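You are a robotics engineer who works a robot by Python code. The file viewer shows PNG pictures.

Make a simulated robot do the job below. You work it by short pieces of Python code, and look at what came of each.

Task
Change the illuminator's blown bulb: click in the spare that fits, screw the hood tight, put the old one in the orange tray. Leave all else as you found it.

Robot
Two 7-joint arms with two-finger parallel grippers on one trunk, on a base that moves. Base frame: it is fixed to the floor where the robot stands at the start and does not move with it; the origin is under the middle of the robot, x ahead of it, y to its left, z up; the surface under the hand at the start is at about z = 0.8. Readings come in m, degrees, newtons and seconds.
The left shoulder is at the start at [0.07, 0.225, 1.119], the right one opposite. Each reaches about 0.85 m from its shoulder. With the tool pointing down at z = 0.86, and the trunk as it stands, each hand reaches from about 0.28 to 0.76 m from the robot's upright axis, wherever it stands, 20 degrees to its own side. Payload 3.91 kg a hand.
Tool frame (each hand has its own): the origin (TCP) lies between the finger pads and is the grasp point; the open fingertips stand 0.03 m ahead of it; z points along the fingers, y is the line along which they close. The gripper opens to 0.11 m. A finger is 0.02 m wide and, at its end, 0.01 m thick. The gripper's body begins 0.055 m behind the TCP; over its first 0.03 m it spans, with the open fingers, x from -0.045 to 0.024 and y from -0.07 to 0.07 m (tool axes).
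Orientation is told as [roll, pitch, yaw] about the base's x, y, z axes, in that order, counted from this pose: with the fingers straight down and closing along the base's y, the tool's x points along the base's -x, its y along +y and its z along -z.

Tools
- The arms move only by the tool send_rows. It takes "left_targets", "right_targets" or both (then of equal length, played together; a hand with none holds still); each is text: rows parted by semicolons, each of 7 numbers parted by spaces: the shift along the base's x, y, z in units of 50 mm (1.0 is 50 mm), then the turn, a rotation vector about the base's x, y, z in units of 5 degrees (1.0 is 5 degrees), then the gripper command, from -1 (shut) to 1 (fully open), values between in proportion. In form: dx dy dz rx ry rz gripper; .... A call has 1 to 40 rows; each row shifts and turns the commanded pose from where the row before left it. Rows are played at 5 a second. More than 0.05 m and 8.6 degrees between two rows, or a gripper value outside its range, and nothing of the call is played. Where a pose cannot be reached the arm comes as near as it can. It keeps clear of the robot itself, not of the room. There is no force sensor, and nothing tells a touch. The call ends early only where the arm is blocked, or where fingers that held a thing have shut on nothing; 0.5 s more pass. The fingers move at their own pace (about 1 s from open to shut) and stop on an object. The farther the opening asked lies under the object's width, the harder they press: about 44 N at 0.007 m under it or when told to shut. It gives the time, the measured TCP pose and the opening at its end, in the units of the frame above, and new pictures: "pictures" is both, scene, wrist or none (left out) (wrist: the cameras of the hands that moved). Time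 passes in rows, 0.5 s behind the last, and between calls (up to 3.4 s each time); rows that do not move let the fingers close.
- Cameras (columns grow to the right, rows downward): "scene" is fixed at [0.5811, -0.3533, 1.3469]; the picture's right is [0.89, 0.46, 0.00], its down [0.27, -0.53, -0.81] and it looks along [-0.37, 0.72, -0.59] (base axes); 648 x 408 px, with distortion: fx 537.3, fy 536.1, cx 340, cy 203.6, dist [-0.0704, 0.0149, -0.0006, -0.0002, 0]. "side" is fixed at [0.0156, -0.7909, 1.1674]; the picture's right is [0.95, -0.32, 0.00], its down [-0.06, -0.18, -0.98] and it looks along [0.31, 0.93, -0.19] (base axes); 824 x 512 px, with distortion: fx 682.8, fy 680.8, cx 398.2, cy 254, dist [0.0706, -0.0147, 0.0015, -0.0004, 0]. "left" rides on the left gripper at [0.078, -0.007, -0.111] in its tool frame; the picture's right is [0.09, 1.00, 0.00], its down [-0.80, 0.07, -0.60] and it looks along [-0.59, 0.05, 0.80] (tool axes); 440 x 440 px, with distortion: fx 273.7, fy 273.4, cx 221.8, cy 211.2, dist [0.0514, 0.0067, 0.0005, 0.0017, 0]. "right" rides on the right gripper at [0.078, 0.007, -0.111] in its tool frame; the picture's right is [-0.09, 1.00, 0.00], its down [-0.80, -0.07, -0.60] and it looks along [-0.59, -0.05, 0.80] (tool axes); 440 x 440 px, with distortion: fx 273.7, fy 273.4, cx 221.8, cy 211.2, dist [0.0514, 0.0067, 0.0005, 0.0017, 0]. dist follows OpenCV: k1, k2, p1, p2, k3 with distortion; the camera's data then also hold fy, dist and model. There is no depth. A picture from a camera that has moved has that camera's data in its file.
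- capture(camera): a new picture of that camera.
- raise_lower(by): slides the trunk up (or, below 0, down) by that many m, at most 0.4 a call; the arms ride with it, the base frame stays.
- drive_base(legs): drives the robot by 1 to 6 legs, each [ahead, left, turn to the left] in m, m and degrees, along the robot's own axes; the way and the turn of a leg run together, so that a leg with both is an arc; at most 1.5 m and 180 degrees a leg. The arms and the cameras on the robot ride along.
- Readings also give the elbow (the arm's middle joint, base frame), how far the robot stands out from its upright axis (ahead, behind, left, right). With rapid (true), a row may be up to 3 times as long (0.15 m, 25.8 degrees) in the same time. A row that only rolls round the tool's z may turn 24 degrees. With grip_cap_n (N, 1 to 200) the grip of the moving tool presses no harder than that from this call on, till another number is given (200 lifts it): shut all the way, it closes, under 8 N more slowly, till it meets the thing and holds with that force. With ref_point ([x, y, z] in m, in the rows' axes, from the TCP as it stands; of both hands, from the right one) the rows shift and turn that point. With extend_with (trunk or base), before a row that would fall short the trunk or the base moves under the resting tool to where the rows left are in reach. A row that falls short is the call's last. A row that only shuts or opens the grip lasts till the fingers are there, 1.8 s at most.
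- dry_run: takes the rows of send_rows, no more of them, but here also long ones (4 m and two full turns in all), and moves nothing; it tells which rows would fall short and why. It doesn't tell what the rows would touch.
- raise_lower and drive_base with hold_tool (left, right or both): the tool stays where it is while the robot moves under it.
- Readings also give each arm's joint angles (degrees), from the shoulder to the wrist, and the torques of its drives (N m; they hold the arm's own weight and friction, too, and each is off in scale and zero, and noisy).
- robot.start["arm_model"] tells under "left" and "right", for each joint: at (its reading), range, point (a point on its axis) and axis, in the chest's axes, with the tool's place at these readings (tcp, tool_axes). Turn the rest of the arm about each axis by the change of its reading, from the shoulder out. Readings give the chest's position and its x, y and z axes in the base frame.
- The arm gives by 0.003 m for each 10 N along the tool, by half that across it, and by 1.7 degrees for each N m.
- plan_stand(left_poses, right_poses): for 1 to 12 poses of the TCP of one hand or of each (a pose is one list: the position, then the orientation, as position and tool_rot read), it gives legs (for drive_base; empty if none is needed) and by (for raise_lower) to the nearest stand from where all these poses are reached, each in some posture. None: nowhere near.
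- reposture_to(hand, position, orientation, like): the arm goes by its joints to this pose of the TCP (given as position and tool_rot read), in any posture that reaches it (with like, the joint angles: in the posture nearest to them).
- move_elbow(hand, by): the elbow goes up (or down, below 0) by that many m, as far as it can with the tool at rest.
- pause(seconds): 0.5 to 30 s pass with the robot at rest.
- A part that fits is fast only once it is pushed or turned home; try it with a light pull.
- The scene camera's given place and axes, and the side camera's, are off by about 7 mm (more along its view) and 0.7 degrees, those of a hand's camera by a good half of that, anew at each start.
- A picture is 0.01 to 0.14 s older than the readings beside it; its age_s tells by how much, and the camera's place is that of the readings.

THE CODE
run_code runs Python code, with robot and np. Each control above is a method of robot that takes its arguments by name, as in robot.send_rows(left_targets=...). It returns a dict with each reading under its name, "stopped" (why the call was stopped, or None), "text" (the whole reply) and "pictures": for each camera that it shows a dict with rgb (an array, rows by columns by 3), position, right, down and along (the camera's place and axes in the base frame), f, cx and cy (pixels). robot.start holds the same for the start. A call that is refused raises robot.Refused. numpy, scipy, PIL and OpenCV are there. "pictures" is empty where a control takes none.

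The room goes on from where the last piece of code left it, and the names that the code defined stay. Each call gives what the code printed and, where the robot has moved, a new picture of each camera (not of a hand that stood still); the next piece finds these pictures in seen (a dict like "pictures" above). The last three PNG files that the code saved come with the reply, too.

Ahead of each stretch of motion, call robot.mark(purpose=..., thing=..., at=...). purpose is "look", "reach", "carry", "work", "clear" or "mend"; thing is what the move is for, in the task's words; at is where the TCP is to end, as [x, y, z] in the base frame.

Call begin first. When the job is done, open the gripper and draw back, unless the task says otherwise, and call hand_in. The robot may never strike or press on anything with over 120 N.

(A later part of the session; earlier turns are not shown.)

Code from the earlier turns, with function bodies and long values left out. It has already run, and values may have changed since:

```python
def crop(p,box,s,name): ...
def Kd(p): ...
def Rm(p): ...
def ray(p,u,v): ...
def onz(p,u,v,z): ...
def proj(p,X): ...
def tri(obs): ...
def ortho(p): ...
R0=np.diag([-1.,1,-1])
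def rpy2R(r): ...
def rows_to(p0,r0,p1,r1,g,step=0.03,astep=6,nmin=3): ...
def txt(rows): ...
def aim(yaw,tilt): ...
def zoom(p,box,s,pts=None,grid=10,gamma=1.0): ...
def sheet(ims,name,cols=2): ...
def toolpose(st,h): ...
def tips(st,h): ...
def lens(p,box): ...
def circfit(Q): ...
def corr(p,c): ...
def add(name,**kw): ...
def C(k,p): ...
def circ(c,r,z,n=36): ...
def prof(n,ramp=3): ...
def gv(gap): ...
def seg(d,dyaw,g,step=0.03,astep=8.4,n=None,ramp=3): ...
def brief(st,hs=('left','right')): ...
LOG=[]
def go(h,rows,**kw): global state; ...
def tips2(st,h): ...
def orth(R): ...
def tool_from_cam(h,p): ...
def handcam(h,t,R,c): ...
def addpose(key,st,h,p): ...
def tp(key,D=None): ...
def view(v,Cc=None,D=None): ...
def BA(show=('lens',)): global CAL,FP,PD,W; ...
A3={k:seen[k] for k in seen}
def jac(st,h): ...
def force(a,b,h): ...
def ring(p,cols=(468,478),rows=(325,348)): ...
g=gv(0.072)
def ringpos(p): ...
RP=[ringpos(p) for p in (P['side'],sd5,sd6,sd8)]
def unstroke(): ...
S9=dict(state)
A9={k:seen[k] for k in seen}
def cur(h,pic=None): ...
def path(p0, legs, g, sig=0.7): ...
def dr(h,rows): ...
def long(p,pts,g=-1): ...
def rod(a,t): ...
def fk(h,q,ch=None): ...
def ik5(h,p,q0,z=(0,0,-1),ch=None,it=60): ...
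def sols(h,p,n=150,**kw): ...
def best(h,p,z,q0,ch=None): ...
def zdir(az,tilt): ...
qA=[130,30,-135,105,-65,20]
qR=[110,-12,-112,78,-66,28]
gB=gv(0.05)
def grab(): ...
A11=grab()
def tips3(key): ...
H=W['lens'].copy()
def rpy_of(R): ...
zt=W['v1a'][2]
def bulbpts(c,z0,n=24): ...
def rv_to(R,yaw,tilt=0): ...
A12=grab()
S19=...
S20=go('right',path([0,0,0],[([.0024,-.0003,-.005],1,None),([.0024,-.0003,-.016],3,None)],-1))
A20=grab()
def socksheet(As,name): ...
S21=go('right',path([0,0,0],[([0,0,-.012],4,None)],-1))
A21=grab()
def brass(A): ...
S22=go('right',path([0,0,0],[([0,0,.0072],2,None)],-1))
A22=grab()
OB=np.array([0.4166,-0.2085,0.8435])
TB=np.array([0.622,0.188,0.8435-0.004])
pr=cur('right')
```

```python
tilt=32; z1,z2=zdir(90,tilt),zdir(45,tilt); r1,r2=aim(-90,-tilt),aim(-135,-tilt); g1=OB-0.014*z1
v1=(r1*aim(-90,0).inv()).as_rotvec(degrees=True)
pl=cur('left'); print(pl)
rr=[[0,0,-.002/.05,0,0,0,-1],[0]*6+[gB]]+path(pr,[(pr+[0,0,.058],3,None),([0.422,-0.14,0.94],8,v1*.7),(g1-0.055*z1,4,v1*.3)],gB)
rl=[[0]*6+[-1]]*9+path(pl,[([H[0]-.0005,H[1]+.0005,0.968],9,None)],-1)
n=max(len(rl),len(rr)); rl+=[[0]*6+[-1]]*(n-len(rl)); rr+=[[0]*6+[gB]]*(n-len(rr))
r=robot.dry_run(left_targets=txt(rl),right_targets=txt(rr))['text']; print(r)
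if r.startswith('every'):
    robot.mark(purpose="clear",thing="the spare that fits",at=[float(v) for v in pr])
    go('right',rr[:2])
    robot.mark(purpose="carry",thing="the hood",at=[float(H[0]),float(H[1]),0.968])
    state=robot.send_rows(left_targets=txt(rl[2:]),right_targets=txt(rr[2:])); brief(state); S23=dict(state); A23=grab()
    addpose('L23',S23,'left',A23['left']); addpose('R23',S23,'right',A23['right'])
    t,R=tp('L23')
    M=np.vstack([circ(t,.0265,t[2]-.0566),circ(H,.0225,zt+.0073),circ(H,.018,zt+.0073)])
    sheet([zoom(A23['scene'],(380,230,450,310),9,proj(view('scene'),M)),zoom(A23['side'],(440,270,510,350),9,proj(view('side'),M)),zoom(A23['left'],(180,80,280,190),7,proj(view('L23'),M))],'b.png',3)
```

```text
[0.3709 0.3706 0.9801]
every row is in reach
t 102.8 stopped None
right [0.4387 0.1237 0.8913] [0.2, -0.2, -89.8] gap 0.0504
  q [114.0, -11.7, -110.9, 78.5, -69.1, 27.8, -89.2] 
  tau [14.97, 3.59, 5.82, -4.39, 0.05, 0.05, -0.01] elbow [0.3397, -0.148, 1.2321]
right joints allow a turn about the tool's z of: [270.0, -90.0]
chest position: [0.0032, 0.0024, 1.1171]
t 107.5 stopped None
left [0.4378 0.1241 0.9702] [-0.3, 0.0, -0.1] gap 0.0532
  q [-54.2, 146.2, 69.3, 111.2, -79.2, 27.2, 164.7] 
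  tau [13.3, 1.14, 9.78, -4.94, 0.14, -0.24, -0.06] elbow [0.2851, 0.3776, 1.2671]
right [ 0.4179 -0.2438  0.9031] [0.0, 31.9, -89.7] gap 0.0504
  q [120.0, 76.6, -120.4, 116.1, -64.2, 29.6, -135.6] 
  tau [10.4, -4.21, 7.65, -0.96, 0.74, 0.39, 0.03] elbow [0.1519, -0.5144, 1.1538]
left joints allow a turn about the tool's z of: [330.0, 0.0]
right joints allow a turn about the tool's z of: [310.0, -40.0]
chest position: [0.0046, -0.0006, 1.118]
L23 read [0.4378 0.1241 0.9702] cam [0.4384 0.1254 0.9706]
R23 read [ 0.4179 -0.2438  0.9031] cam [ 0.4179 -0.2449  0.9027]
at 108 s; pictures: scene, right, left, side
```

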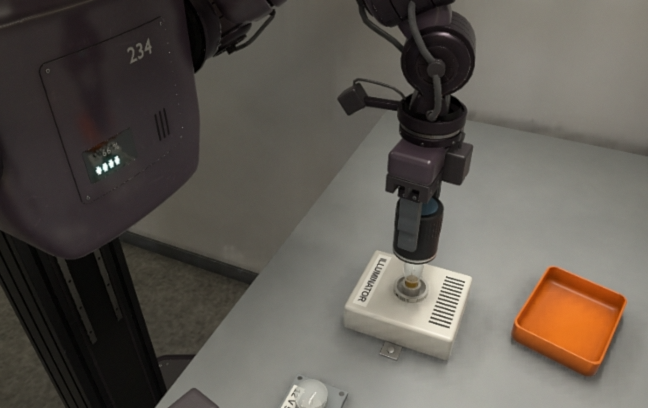

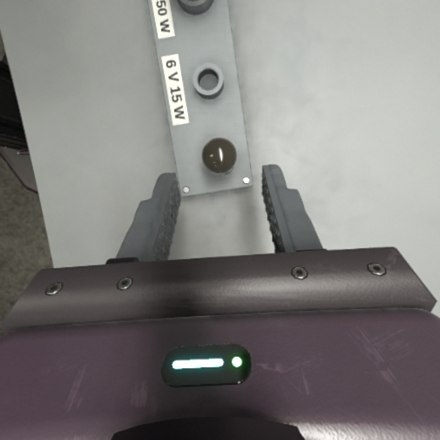

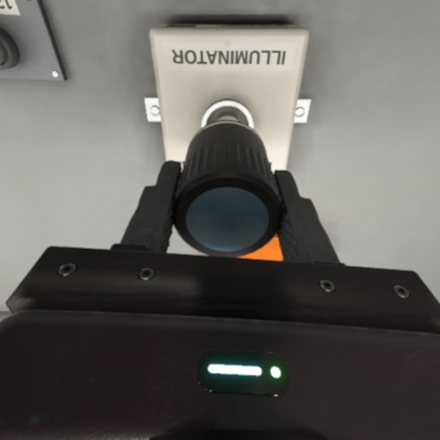

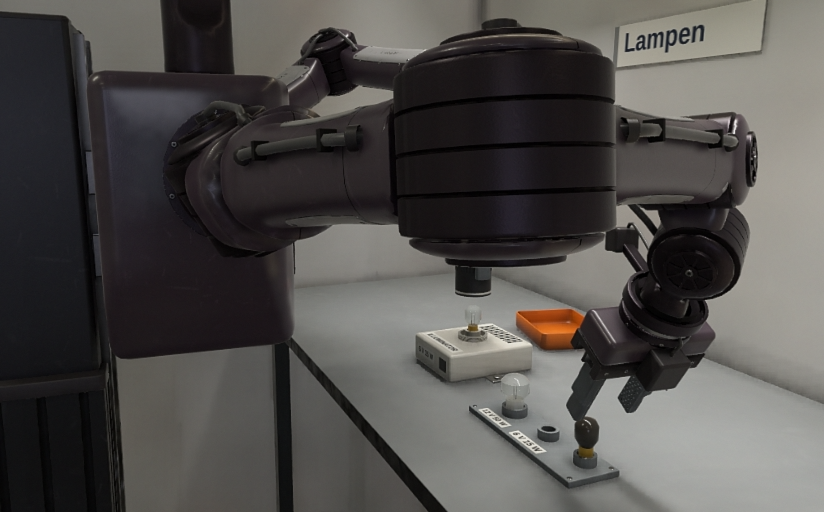

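View /workdir/runs/start0/b.png

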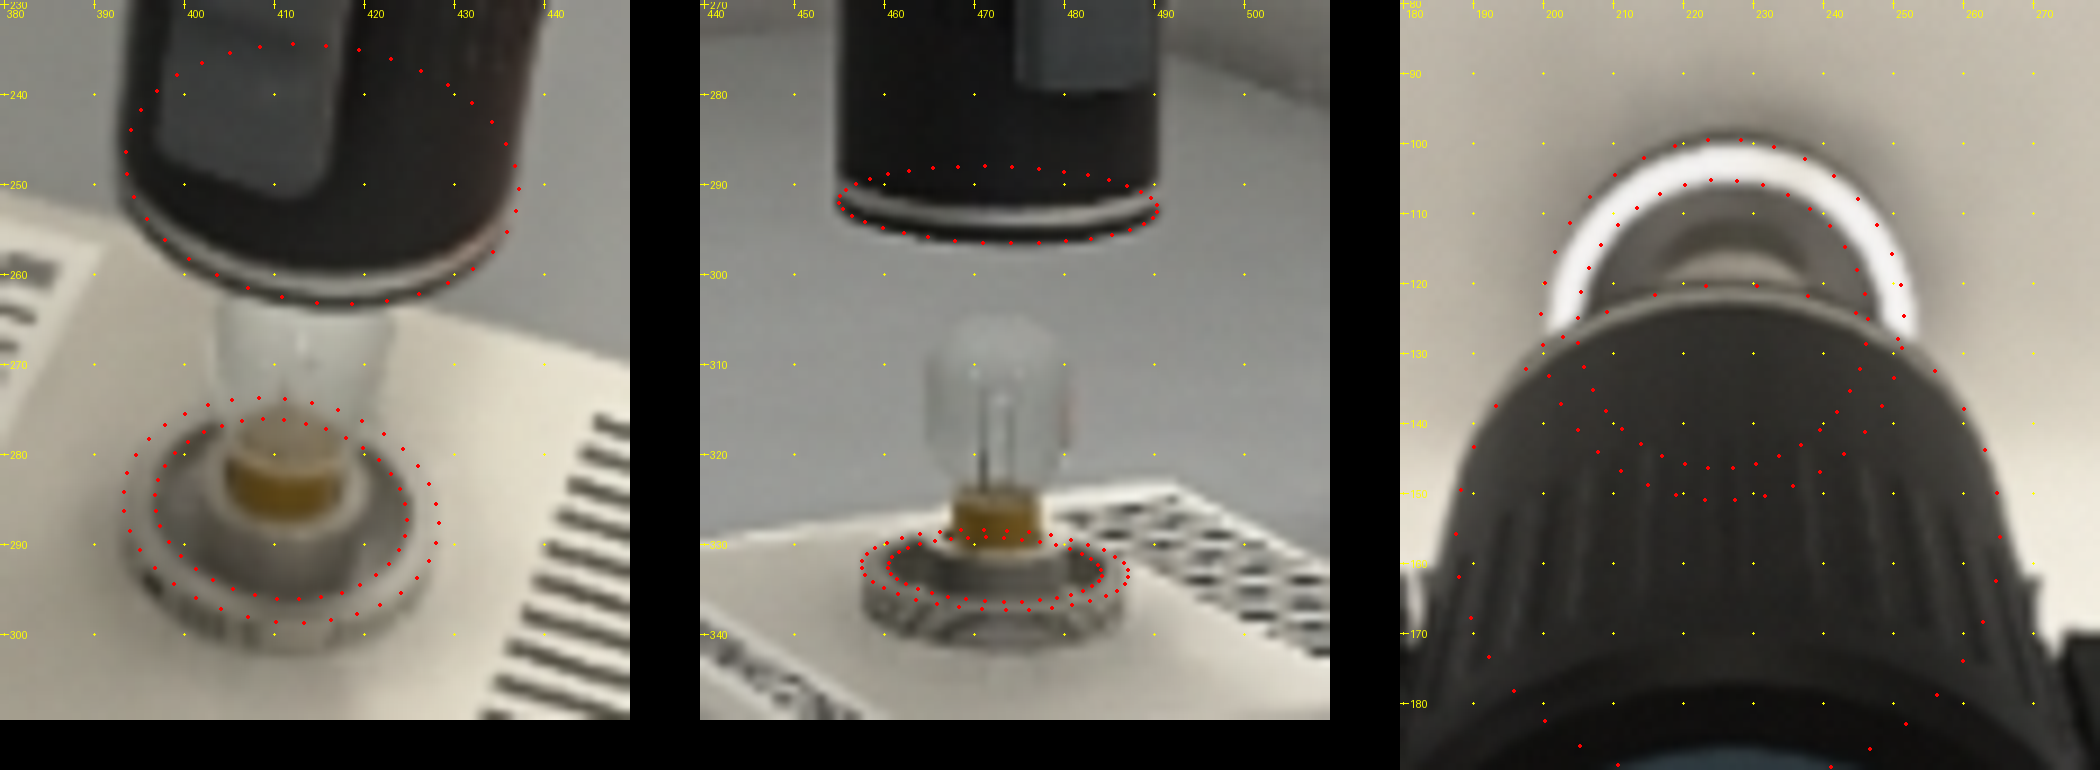

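```python
for A in (A21,A22,A23): print(brass(A))
force(LOG[-1],S22,'right'); force(LOG[-1],S21,'right')
```

```text
[ 3.  4.  4.  5.  6.  9. 14. 22. 32. 45. 57. 63. 62. 51. 34. 19.]
[ 4.  4.  4.  5.  6.  8. 13. 22. 34. 47. 58. 63. 61. 51. 34. 18.]
[ 4.  4.  4.  4.  5.  8. 16. 25. 37. 50. 62. 67. 65. 53. 35. 20.]
force by arm [-1.4  0.2  7.9] resid [ 0.07  0.41  0.1   0.7   0.04 -0.05  0.14]
force by arm [  2.    3.4 -13.4] resid [-0.14  0.35  0.1   0.15  0.02  0.01  0.14]
at 108 s; pictures: none, as the robot has not moved
```

```python
t,R=tp('L23')
robot.mark(purpose="carry",thing="the hood",at=[float(H[0]),float(H[1]),0.903])
S24=go('left',path([0,0,0],[([.001,-.0003,-.052],4,rv_to(R,0)),([.001,-.0003,-.068],4,None)],-1))
A24=grab(); force(S9,S24,'left'); print(ringpos(A24['side']),np.round(RP,2))
def hoodsheet(As,name):
    sheet([z for A in As for z in (zoom(A['scene'],(378,255,444,315),9),zoom(A['side'],(440,295,506,355),9),zoom(A['left'],(170,100,290,205),5))],name,3)
hoodsheet([A24,A9],'c.png')
```

```text
t 109.8 stopped None
left [0.4377 0.1245 0.9033] [0.1, -0.3, 0.0] gap 0.0532
  q [-62.8, 146.4, 66.9, 111.9, -74.8, 17.6, 166.1] 
  tau [12.24, 1.06, 10.27, -2.18, 1.52, -0.16, -0.1] elbow [0.3049, 0.3772, 1.2295]
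left joints allow a turn about the tool's z of: [330.0, 0.0]
chest position: [0.003, 0.0001, 1.1197]
force by arm [ 1.6 -4.8 -5.3] resid [ 0.32 -2.   -0.24  1.41  0.18 -0.06 -0.03]
337.0842850946942 [339.88 339.09 338.23 337.4  335.31]
at 110 s; pictures: scene, left, side, c.png
```

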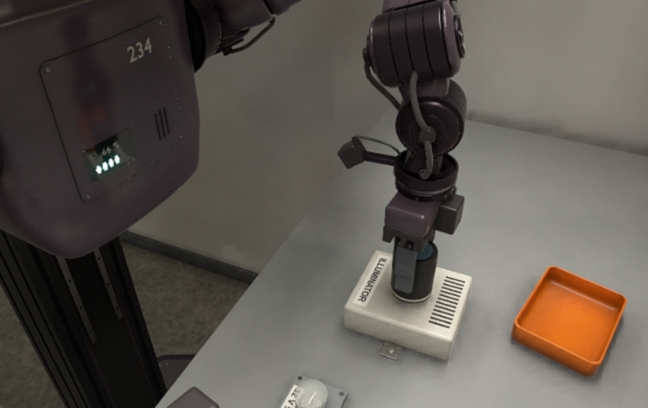

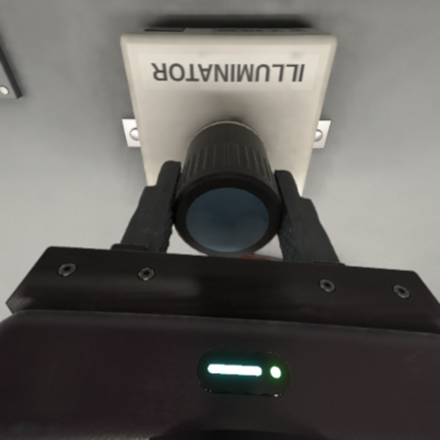

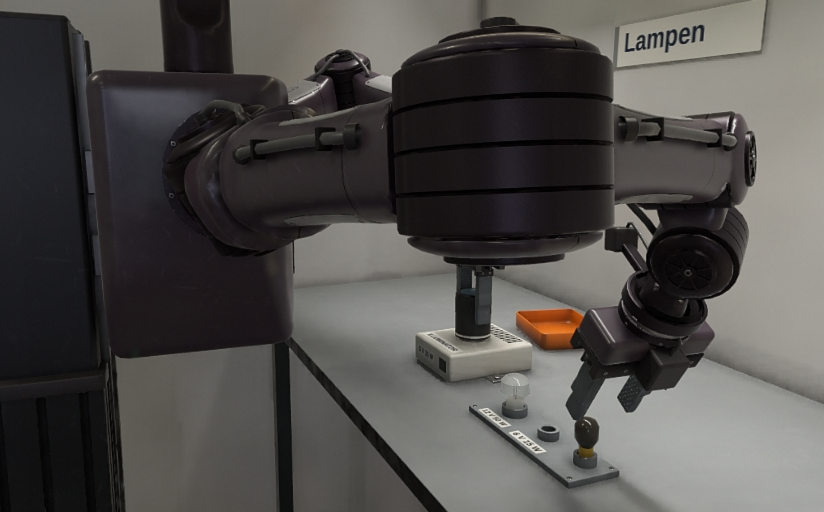

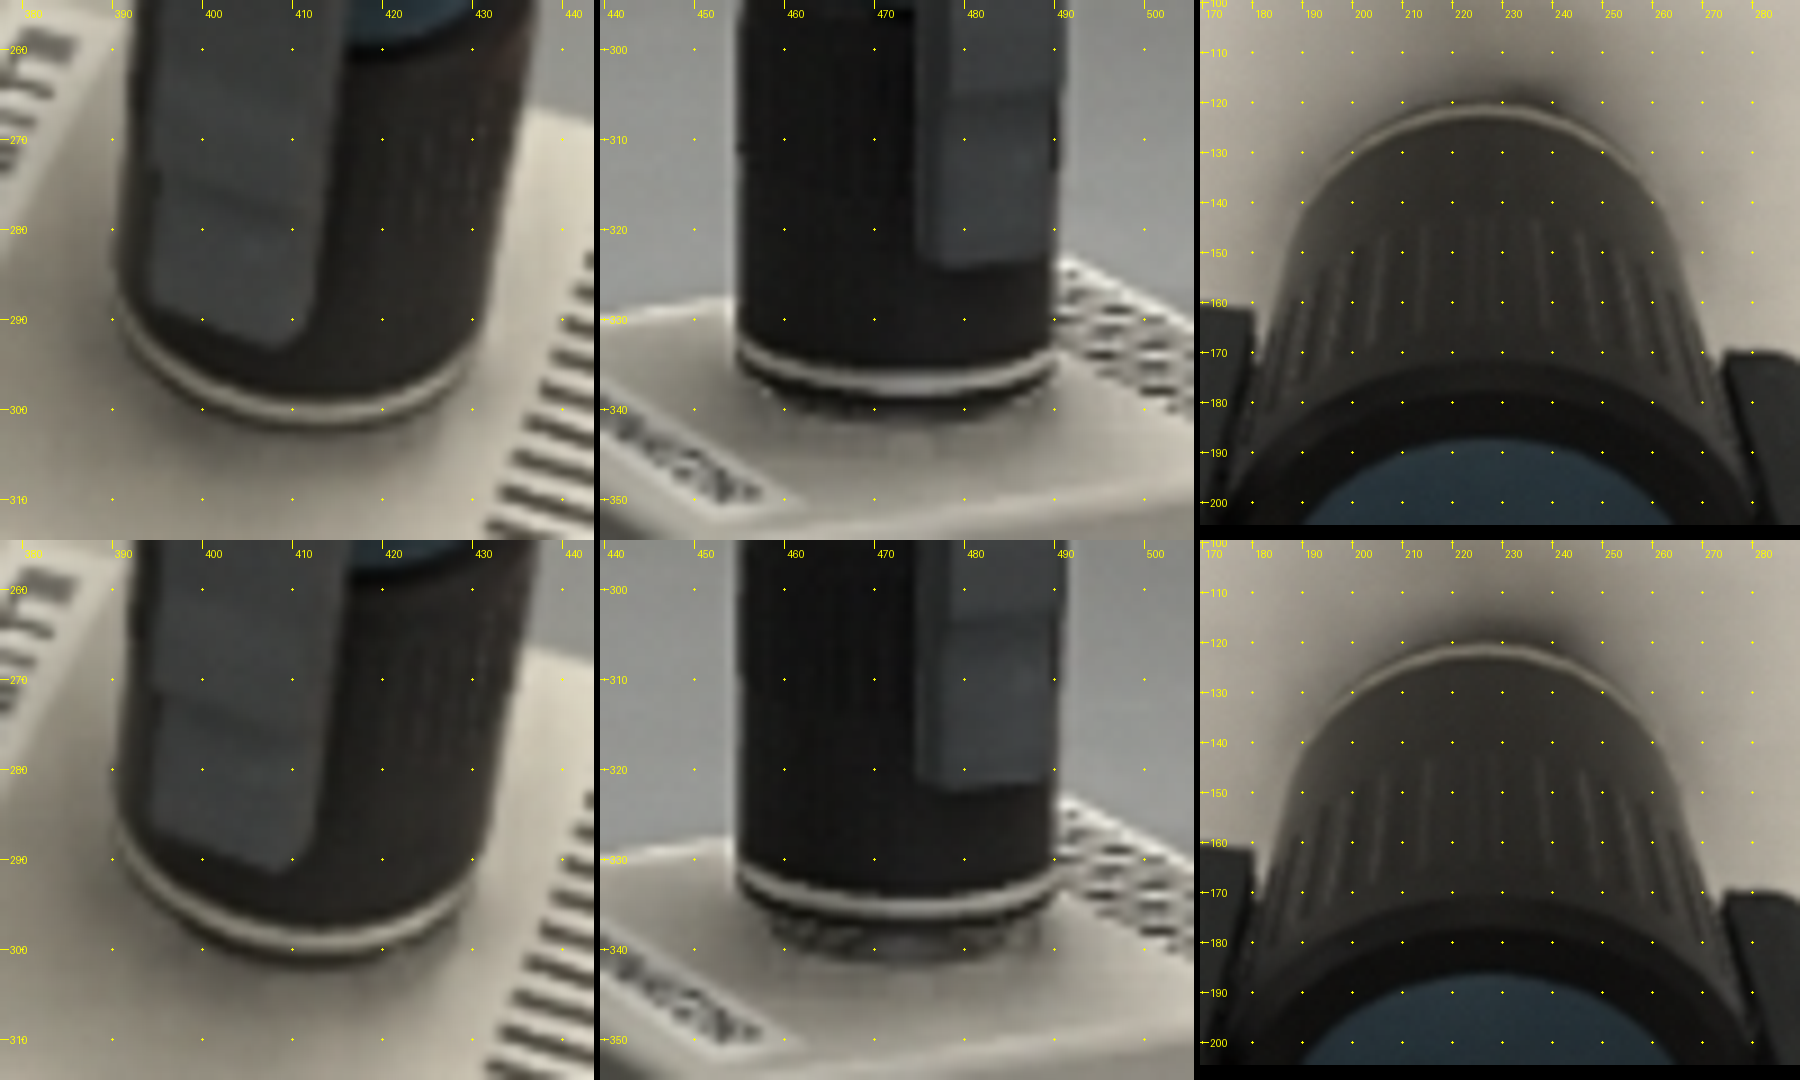

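```python
robot.mark(purpose="work",thing="the hood",at=[float(H[0]),float(H[1]),0.899])
def screw(ang,dz):
    fw=seg([0,0,0],-ang,-1,astep=14,ramp=2); fw[0][2]=dz/2/.05; fw[-1][2]=dz/2/.05
    b=go('left',fw); s=robot.capture(camera='side')['pictures']['side']; print('ring',round(ringpos(s),2)); force(S9,b,'left'); return ringpos(s)
def regrip(ang=315):
    a=go('left',[[0]*6+[g]]+seg([0,0,0],ang,g,astep=21,ramp=2)+[[0]*6+[g],[0]*6+[-1]])
    s=robot.capture(camera='side')['pictures']['side']; print('ring',round(ringpos(s),2))
    assert a['stopped'] is None and abs(a['left_finger_gap']-0.053)<0.002
print(g)
rp=screw(315,-0.0013)
A25=grab(); hoodsheet([A25],'d.png')
```

```text
0.3090909090909091
t 115.2 stopped None
left [0.4394 0.1248 0.9021] [0.0, -0.4, 45.0] gap 0.0532
  q [-62.5, 146.6, 66.3, 111.8, -74.3, 17.8, -148.7] 
  tau [11.91, 2.63, 8.09, -2.01, 0.8, -0.09, -0.12] elbow [0.3078, 0.3735, 1.233]
left joints allow a turn about the tool's z of: [20.0, -320.0]
chest position: [0.003, -0.0003, 1.1199]
ring 337.86
force by arm [ 0.6 -2.5 -7.6] resid [ 1.05 -0.08 -1.01  1.12  0.11 -0.07 -0.05]
at 115 s; pictures: scene, left, side, d.png
```

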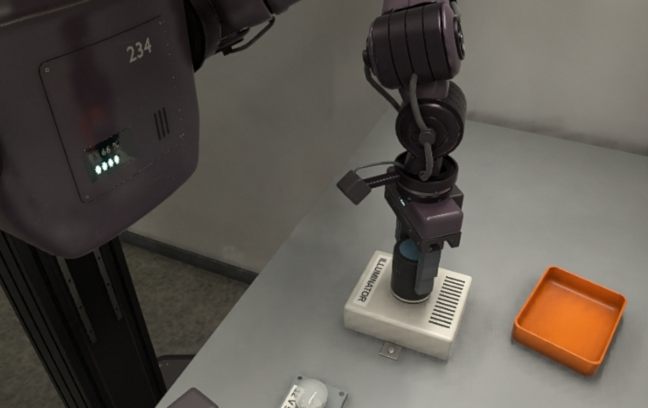

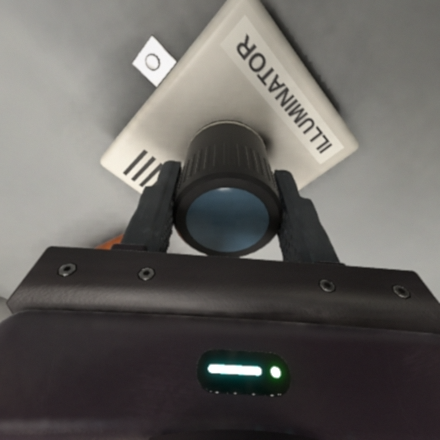

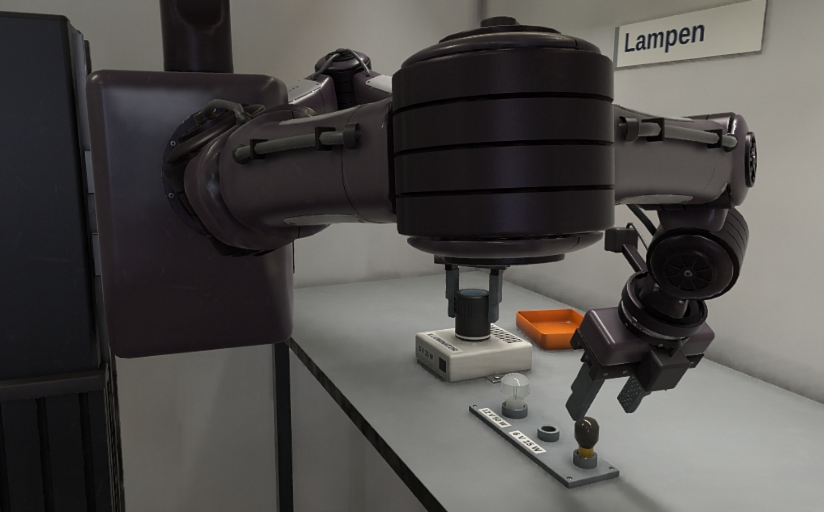

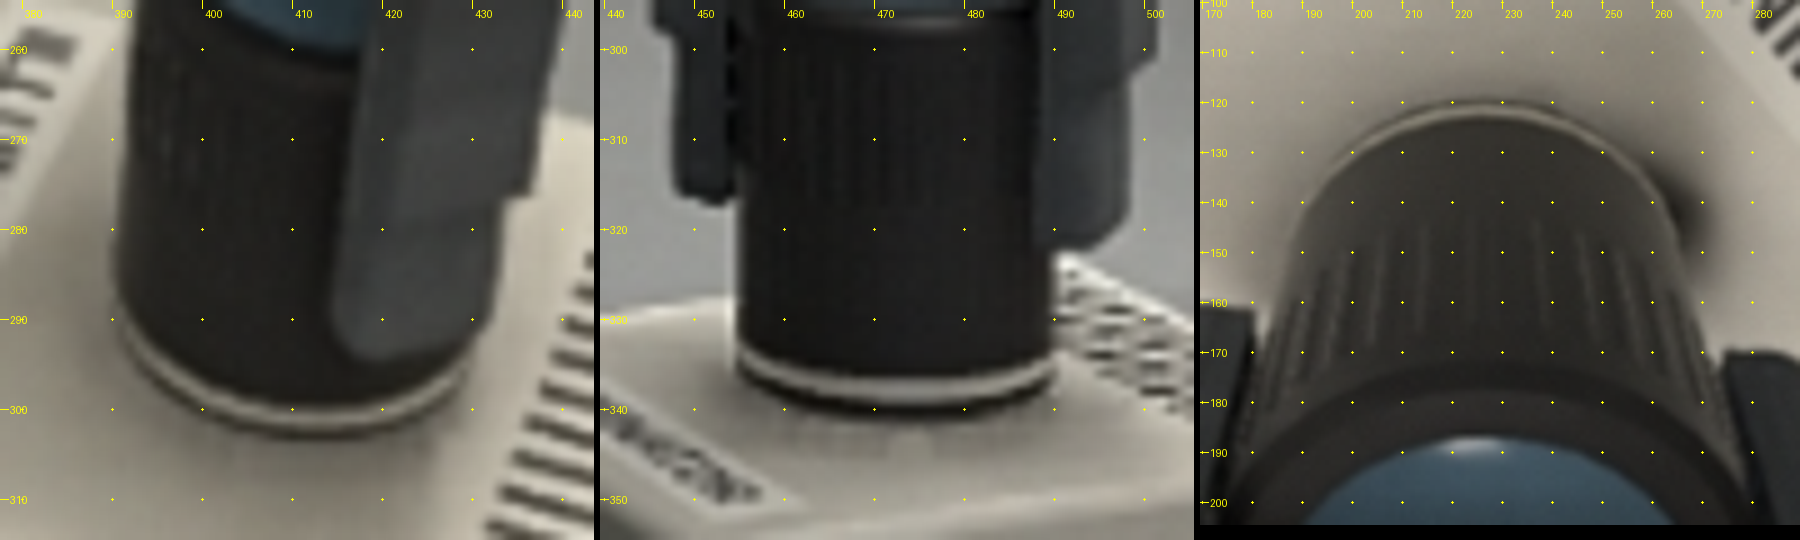

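```python
robot.mark(purpose="work",thing="the hood",at=[float(H[0]),float(H[1]),0.897])
regrip(); rp=screw(315,-0.0013)
if state['stopped'] is None and 338.5<rp<338.95:
    regrip(); rp=screw(315,-0.0013)
A26=grab(); hoodsheet([A26],'a.png')
```

```text
t 120.8 stopped None
left [0.4379 0.1237 0.8992] [0.2, 0.2, 0.1] gap 0.053
  q [-63.2, 146.5, 66.9, 111.6, -74.8, 17.6, 166.0] 
  tau [14.28, 1.44, 11.9, -2.89, 1.02, -0.11, -0.02] elbow [0.3064, 0.378, 1.2302]
left joints allow a turn about the tool's z of: [330.0, 0.0]
chest position: [0.0032, -0.0004, 1.1178]
ring 337.85
t 126.2 stopped None
left [0.439  0.124  0.8993] [0.3, 0.1, 44.8] gap 0.053
  q [-63.2, 146.6, 66.7, 111.6, -74.6, 17.6, -149.4] 
  tau [13.55, 2.21, 10.76, -3.45, 1.15, 0.2, -0.11] elbow [0.3072, 0.3757, 1.2281]
left joints allow a turn about the tool's z of: [20.0, -320.0]
chest position: [0.0027, -0.0001, 1.1174]
ring 338.7
force by arm [ 0.  -4.1 -1. ] resid [ 0.39 -0.61 -0.58  0.1   0.1   0.06 -0.04]
t 131.9 stopped None
left [0.4395 0.124  0.8995] [0.2, 0.1, 0.2] gap 0.0532
  q [-63.4, 146.5, 66.8, 111.6, -74.7, 17.4, 166.0] 
  tau [12.82, 1.04, 9.86, -2.11, 0.6, 0.06, -0.06] elbow [0.3072, 0.3757, 1.2281]
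left joints allow a turn about the tool's z of: [330.0, 0.0]
chest position: [0.0032, -0.0007, 1.1178]
ring 338.7
t 137.3 stopped None
left [0.4397 0.1248 0.8975] [0.3, 0.0, 44.9] gap 0.0532
  q [-63.0, 146.7, 66.2, 111.6, -74.2, 17.7, -149.2] 
  tau [14.16, 1.98, 11.19, -3.12, 0.83, -0.05, -0.1] elbow [0.305, 0.3761, 1.225]
left joints allow a turn about the tool's z of: [20.0, -320.0]
chest position: [0.0042, 0.0001, 1.1181]
ring 339.54
force by arm [ 0.4 -2.8  0.6] resid [ 0.34 -0.45 -0.25  0.77  0.06 -0.06 -0.03]
at 137 s; pictures: scene, left, side, a.png
```

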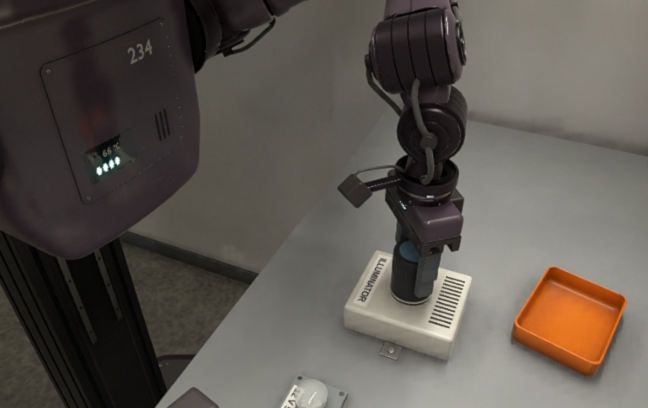

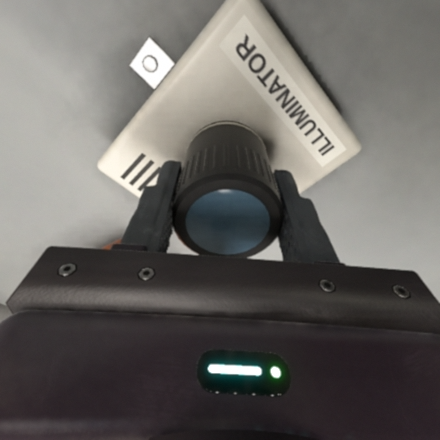

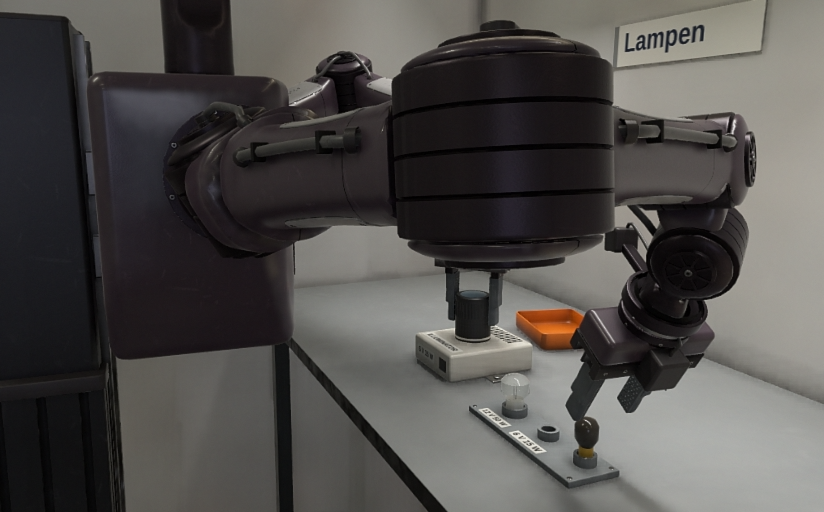

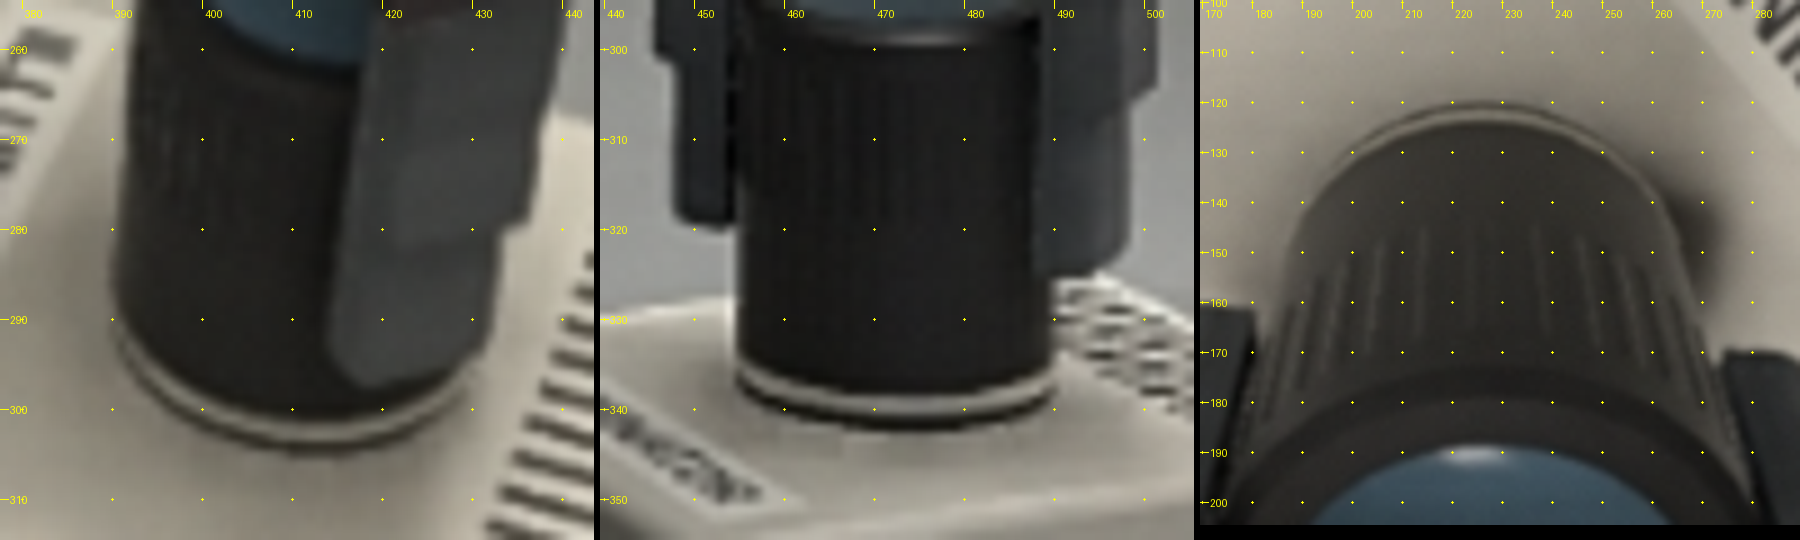

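```python
robot.mark(purpose="work",thing="the hood",at=[float(H[0]),float(H[1]),0.897])
a=go('left',[[0]*6+[g]]+seg([0,0,0],230,g,astep=21,ramp=2)+[[0]*6+[g],[0]*6+[-1]],grip_cap_n=30)
fw=seg([0,0,0],-112,-1,astep=12,ramp=2); fw[0][2]=-0.0005/.05
b=go('left',fw); tot=112
print('ring',ringpos(robot.capture(camera='side')['pictures']['side']))
while tot<165 and abs(state['left_joint torques'][6])<0.35 and state['stopped'] is None:
    state=robot.send_rows(left_targets=txt([[0,0,0,0,0,-4/5,-1]]*2)); tot+=8
    print(tot,state['left_tool_rot'],state['left_joint torques'][6],state['stopped'],round(ringpos(robot.capture(camera='side')['pictures']['side']),2))
A27=grab(); hoodsheet([A27,A3],'b.png')
```

```text
t 142.2 stopped None
left [0.4398 0.1238 0.8964] [-0.3, 0.1, -84.9] gap 0.0529
  q [-64.1, 146.5, 67.3, 111.4, -74.9, 17.2, 81.0] 
  tau [14.22, 0.51, 10.63, -4.32, 0.11, -0.56, -0.04] elbow [0.3092, 0.3766, 1.2264]
left joints allow a turn about the tool's z of: [250.0, -90.0]
chest position: [0.0047, -0.0005, 1.1188]
t 144.9 stopped None
left [0.4366 0.1245 0.8977] [-0.3, -0.2, 163.1] gap 0.0529
  q [-63.8, 146.6, 66.8, 111.6, -74.7, 17.1, -31.0] 
  tau [14.38, 1.73, 11.06, -5.38, 1.12, -0.94, -0.17] elbow [0.3067, 0.375, 1.2264]
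left joints allow a turn about the tool's z of: [140.0, -200.0]
chest position: [0.0031, -0.0009, 1.1184]
ring 339.8093412338794
120 [-0.2, -0.1, 155.3] -0.2 None 339.83
128 [-0.2, -0.1, 147.7] -0.33 None 339.86
136 [-0.2, -0.2, 139.6] -0.4 None 339.89
at 147 s; pictures: scene, left, side, b.png
```

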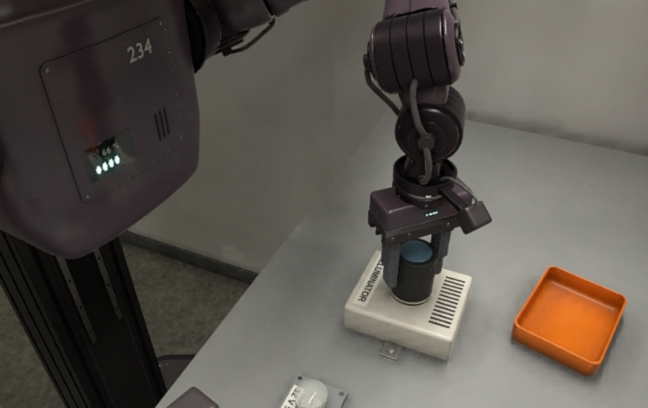

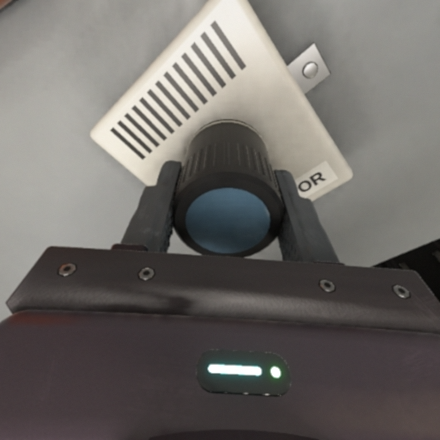

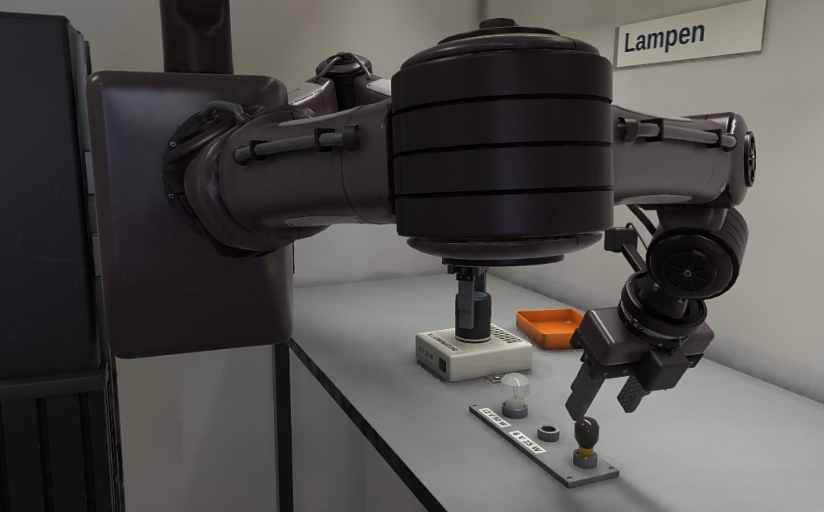

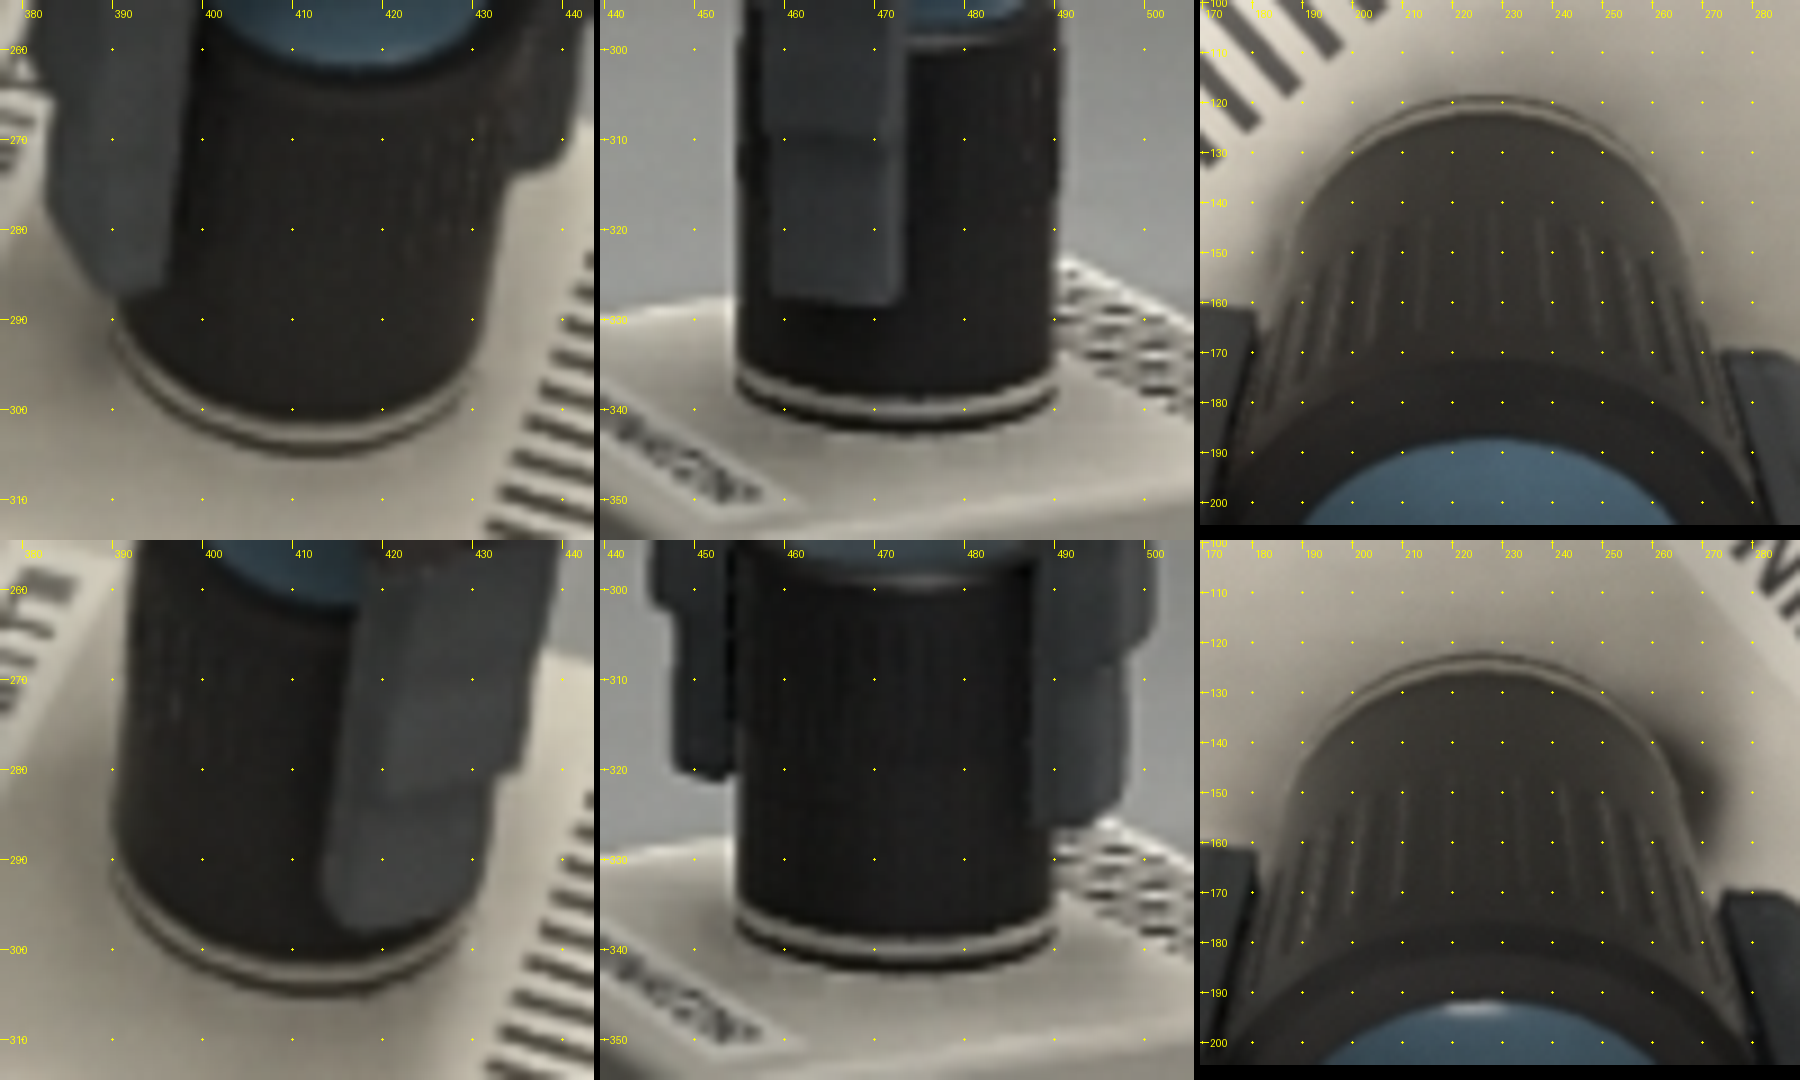

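```python
while tot<151 and abs(state['left_joint torques'][6])<0.65 and state['stopped'] is None:
    state=robot.send_rows(left_targets=txt([[0,0,0,0,0,-2.5/5,-1]]*2)); tot+=5
    print(tot,state['left_tool_rot'],state['left_joint torques'][6],state['stopped'],round(ringpos(robot.capture(camera='side')['pictures']['side']),2))
A28=grab(); hoodsheet([A28,A27],'c.png'); brief(state)
```

```text
141 [0.1, -0.2, 135.2] -0.69 None 339.9
t 147.7 stopped None
left [0.4395 0.1241 0.896 ] [0.1, -0.2, 135.2] gap 0.0529
  q [-63.8, 146.6, 66.9, 111.4, -74.8, 17.1, -59.0] 
  tau [14.04, 2.68, 10.0, -3.35, 0.8, -0.33, -0.69] elbow [0.3078, 0.3736, 1.2256]
right [ 0.417  -0.2441  0.9028] [0.0, 31.9, -89.7] gap 0.0504
  q [120.0, 76.7, -120.4, 116.2, -64.2, 29.5, -135.6] 
  tau [10.76, -4.06, 7.62, -0.71, 0.74, 0.36, 0.02] elbow [0.1481, -0.5131, 1.1487]
left joints allow a turn about the tool's z of: [110.0, -230.0]
chest position: [0.0039, -0.0005, 1.1181]
at 148 s; pictures: scene, left, side, c.png
```

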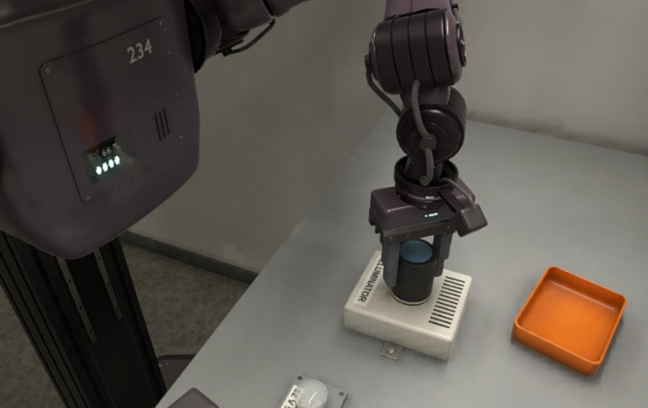

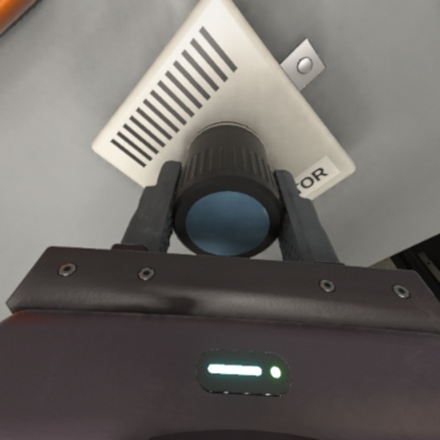

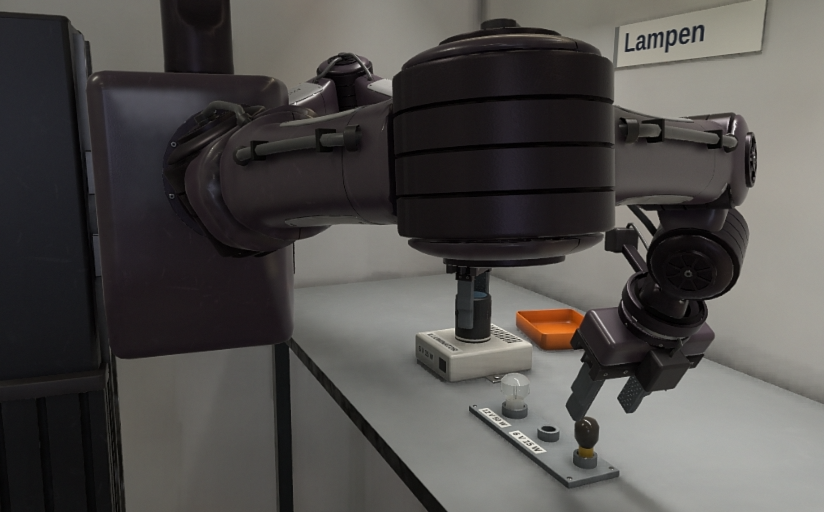

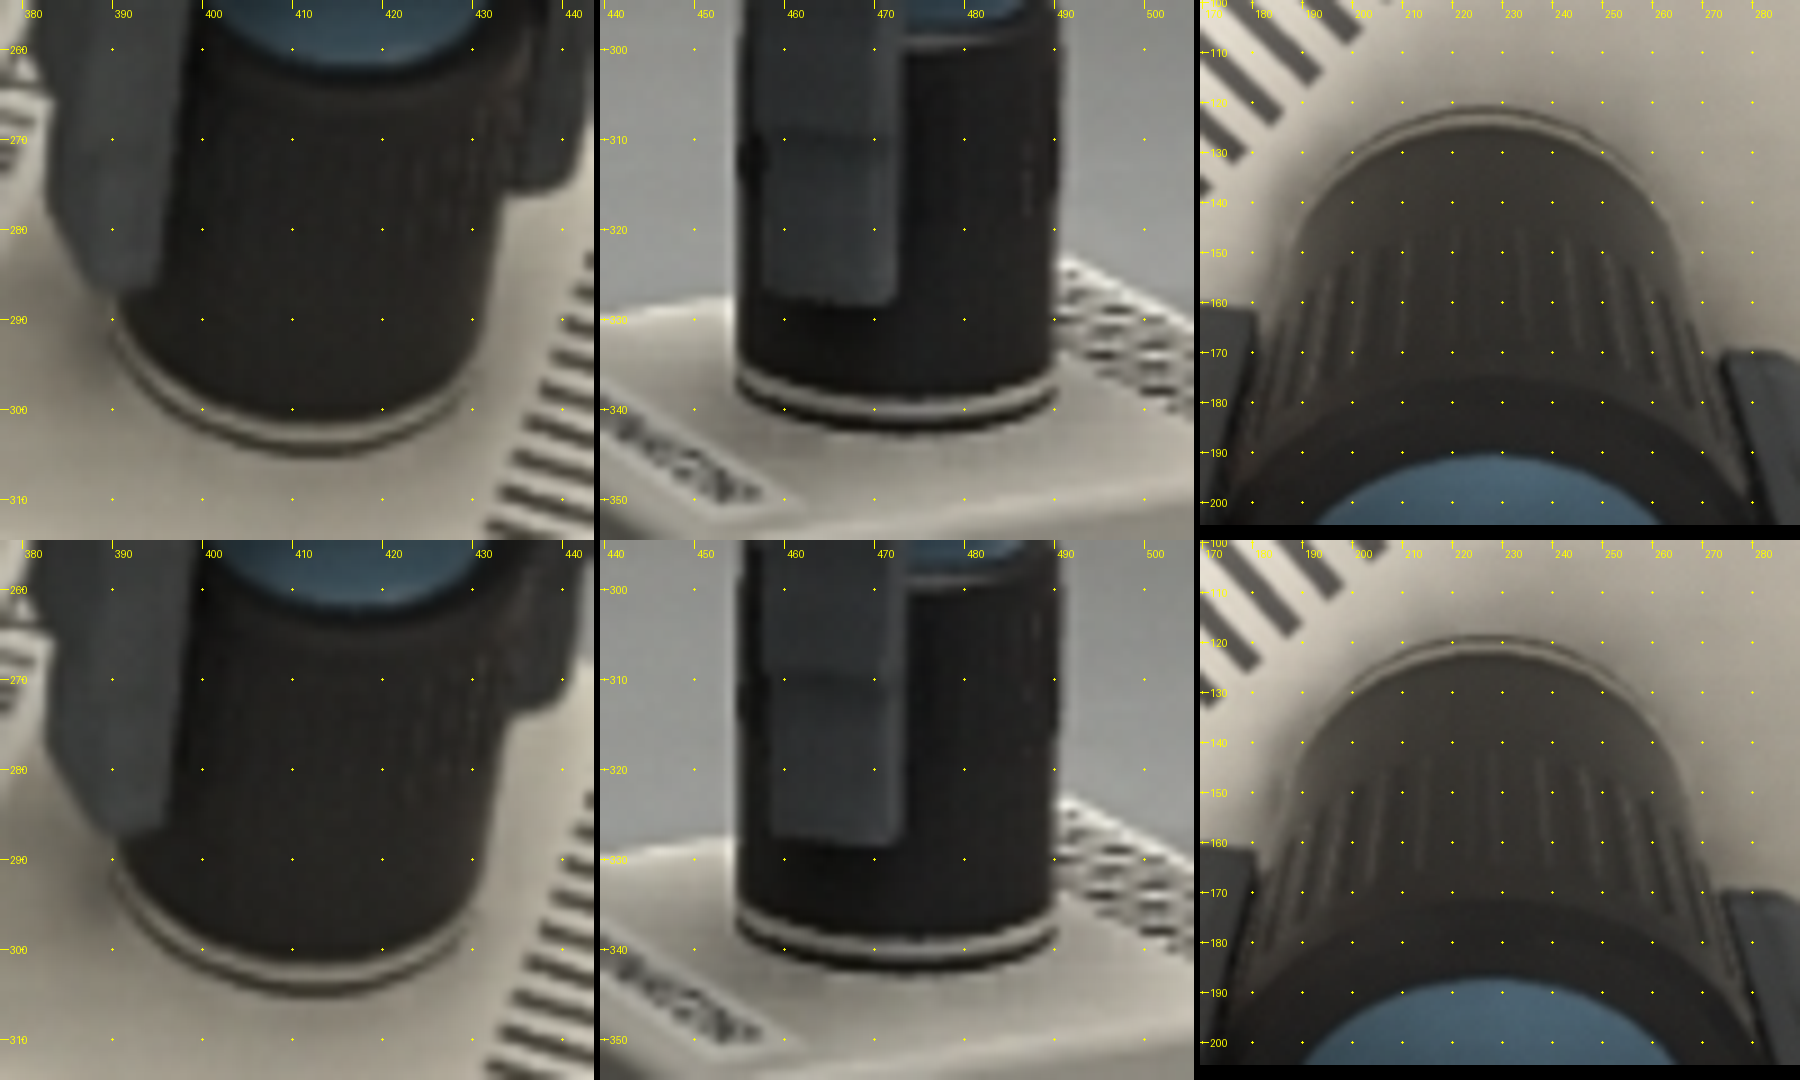

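```python
addpose('R28',state,'right',A28['right'])
M=bulbpts(OB,0.8075,16)
sheet([zoom(A28['right'],(185,125,255,195),10,proj(view('R28'),M)),zoom(A28['side'],(552,405,622,475),10,proj(view('side'),M))],'d.png')
pl=cur('left'); pr=tp('R28')[0]
rl=path(pl,[(pl+[0,0,.06],3,None),([0.36,0.39,0.99],8,None,1)],gv(0.08))
print(dr('left',rl))
# tray floor
for z in (0.803,0.806): print(proj(view('scene'),[*TB[:2],z]))
```

```text
R28 read [ 0.417  -0.2441  0.9028] cam [ 0.4165 -0.2448  0.9018]
every row is in reach
[[554.7313 326.9302]]
[[555.3176 325.4225]]
at 148 s; pictures: scene, side, d.png
```

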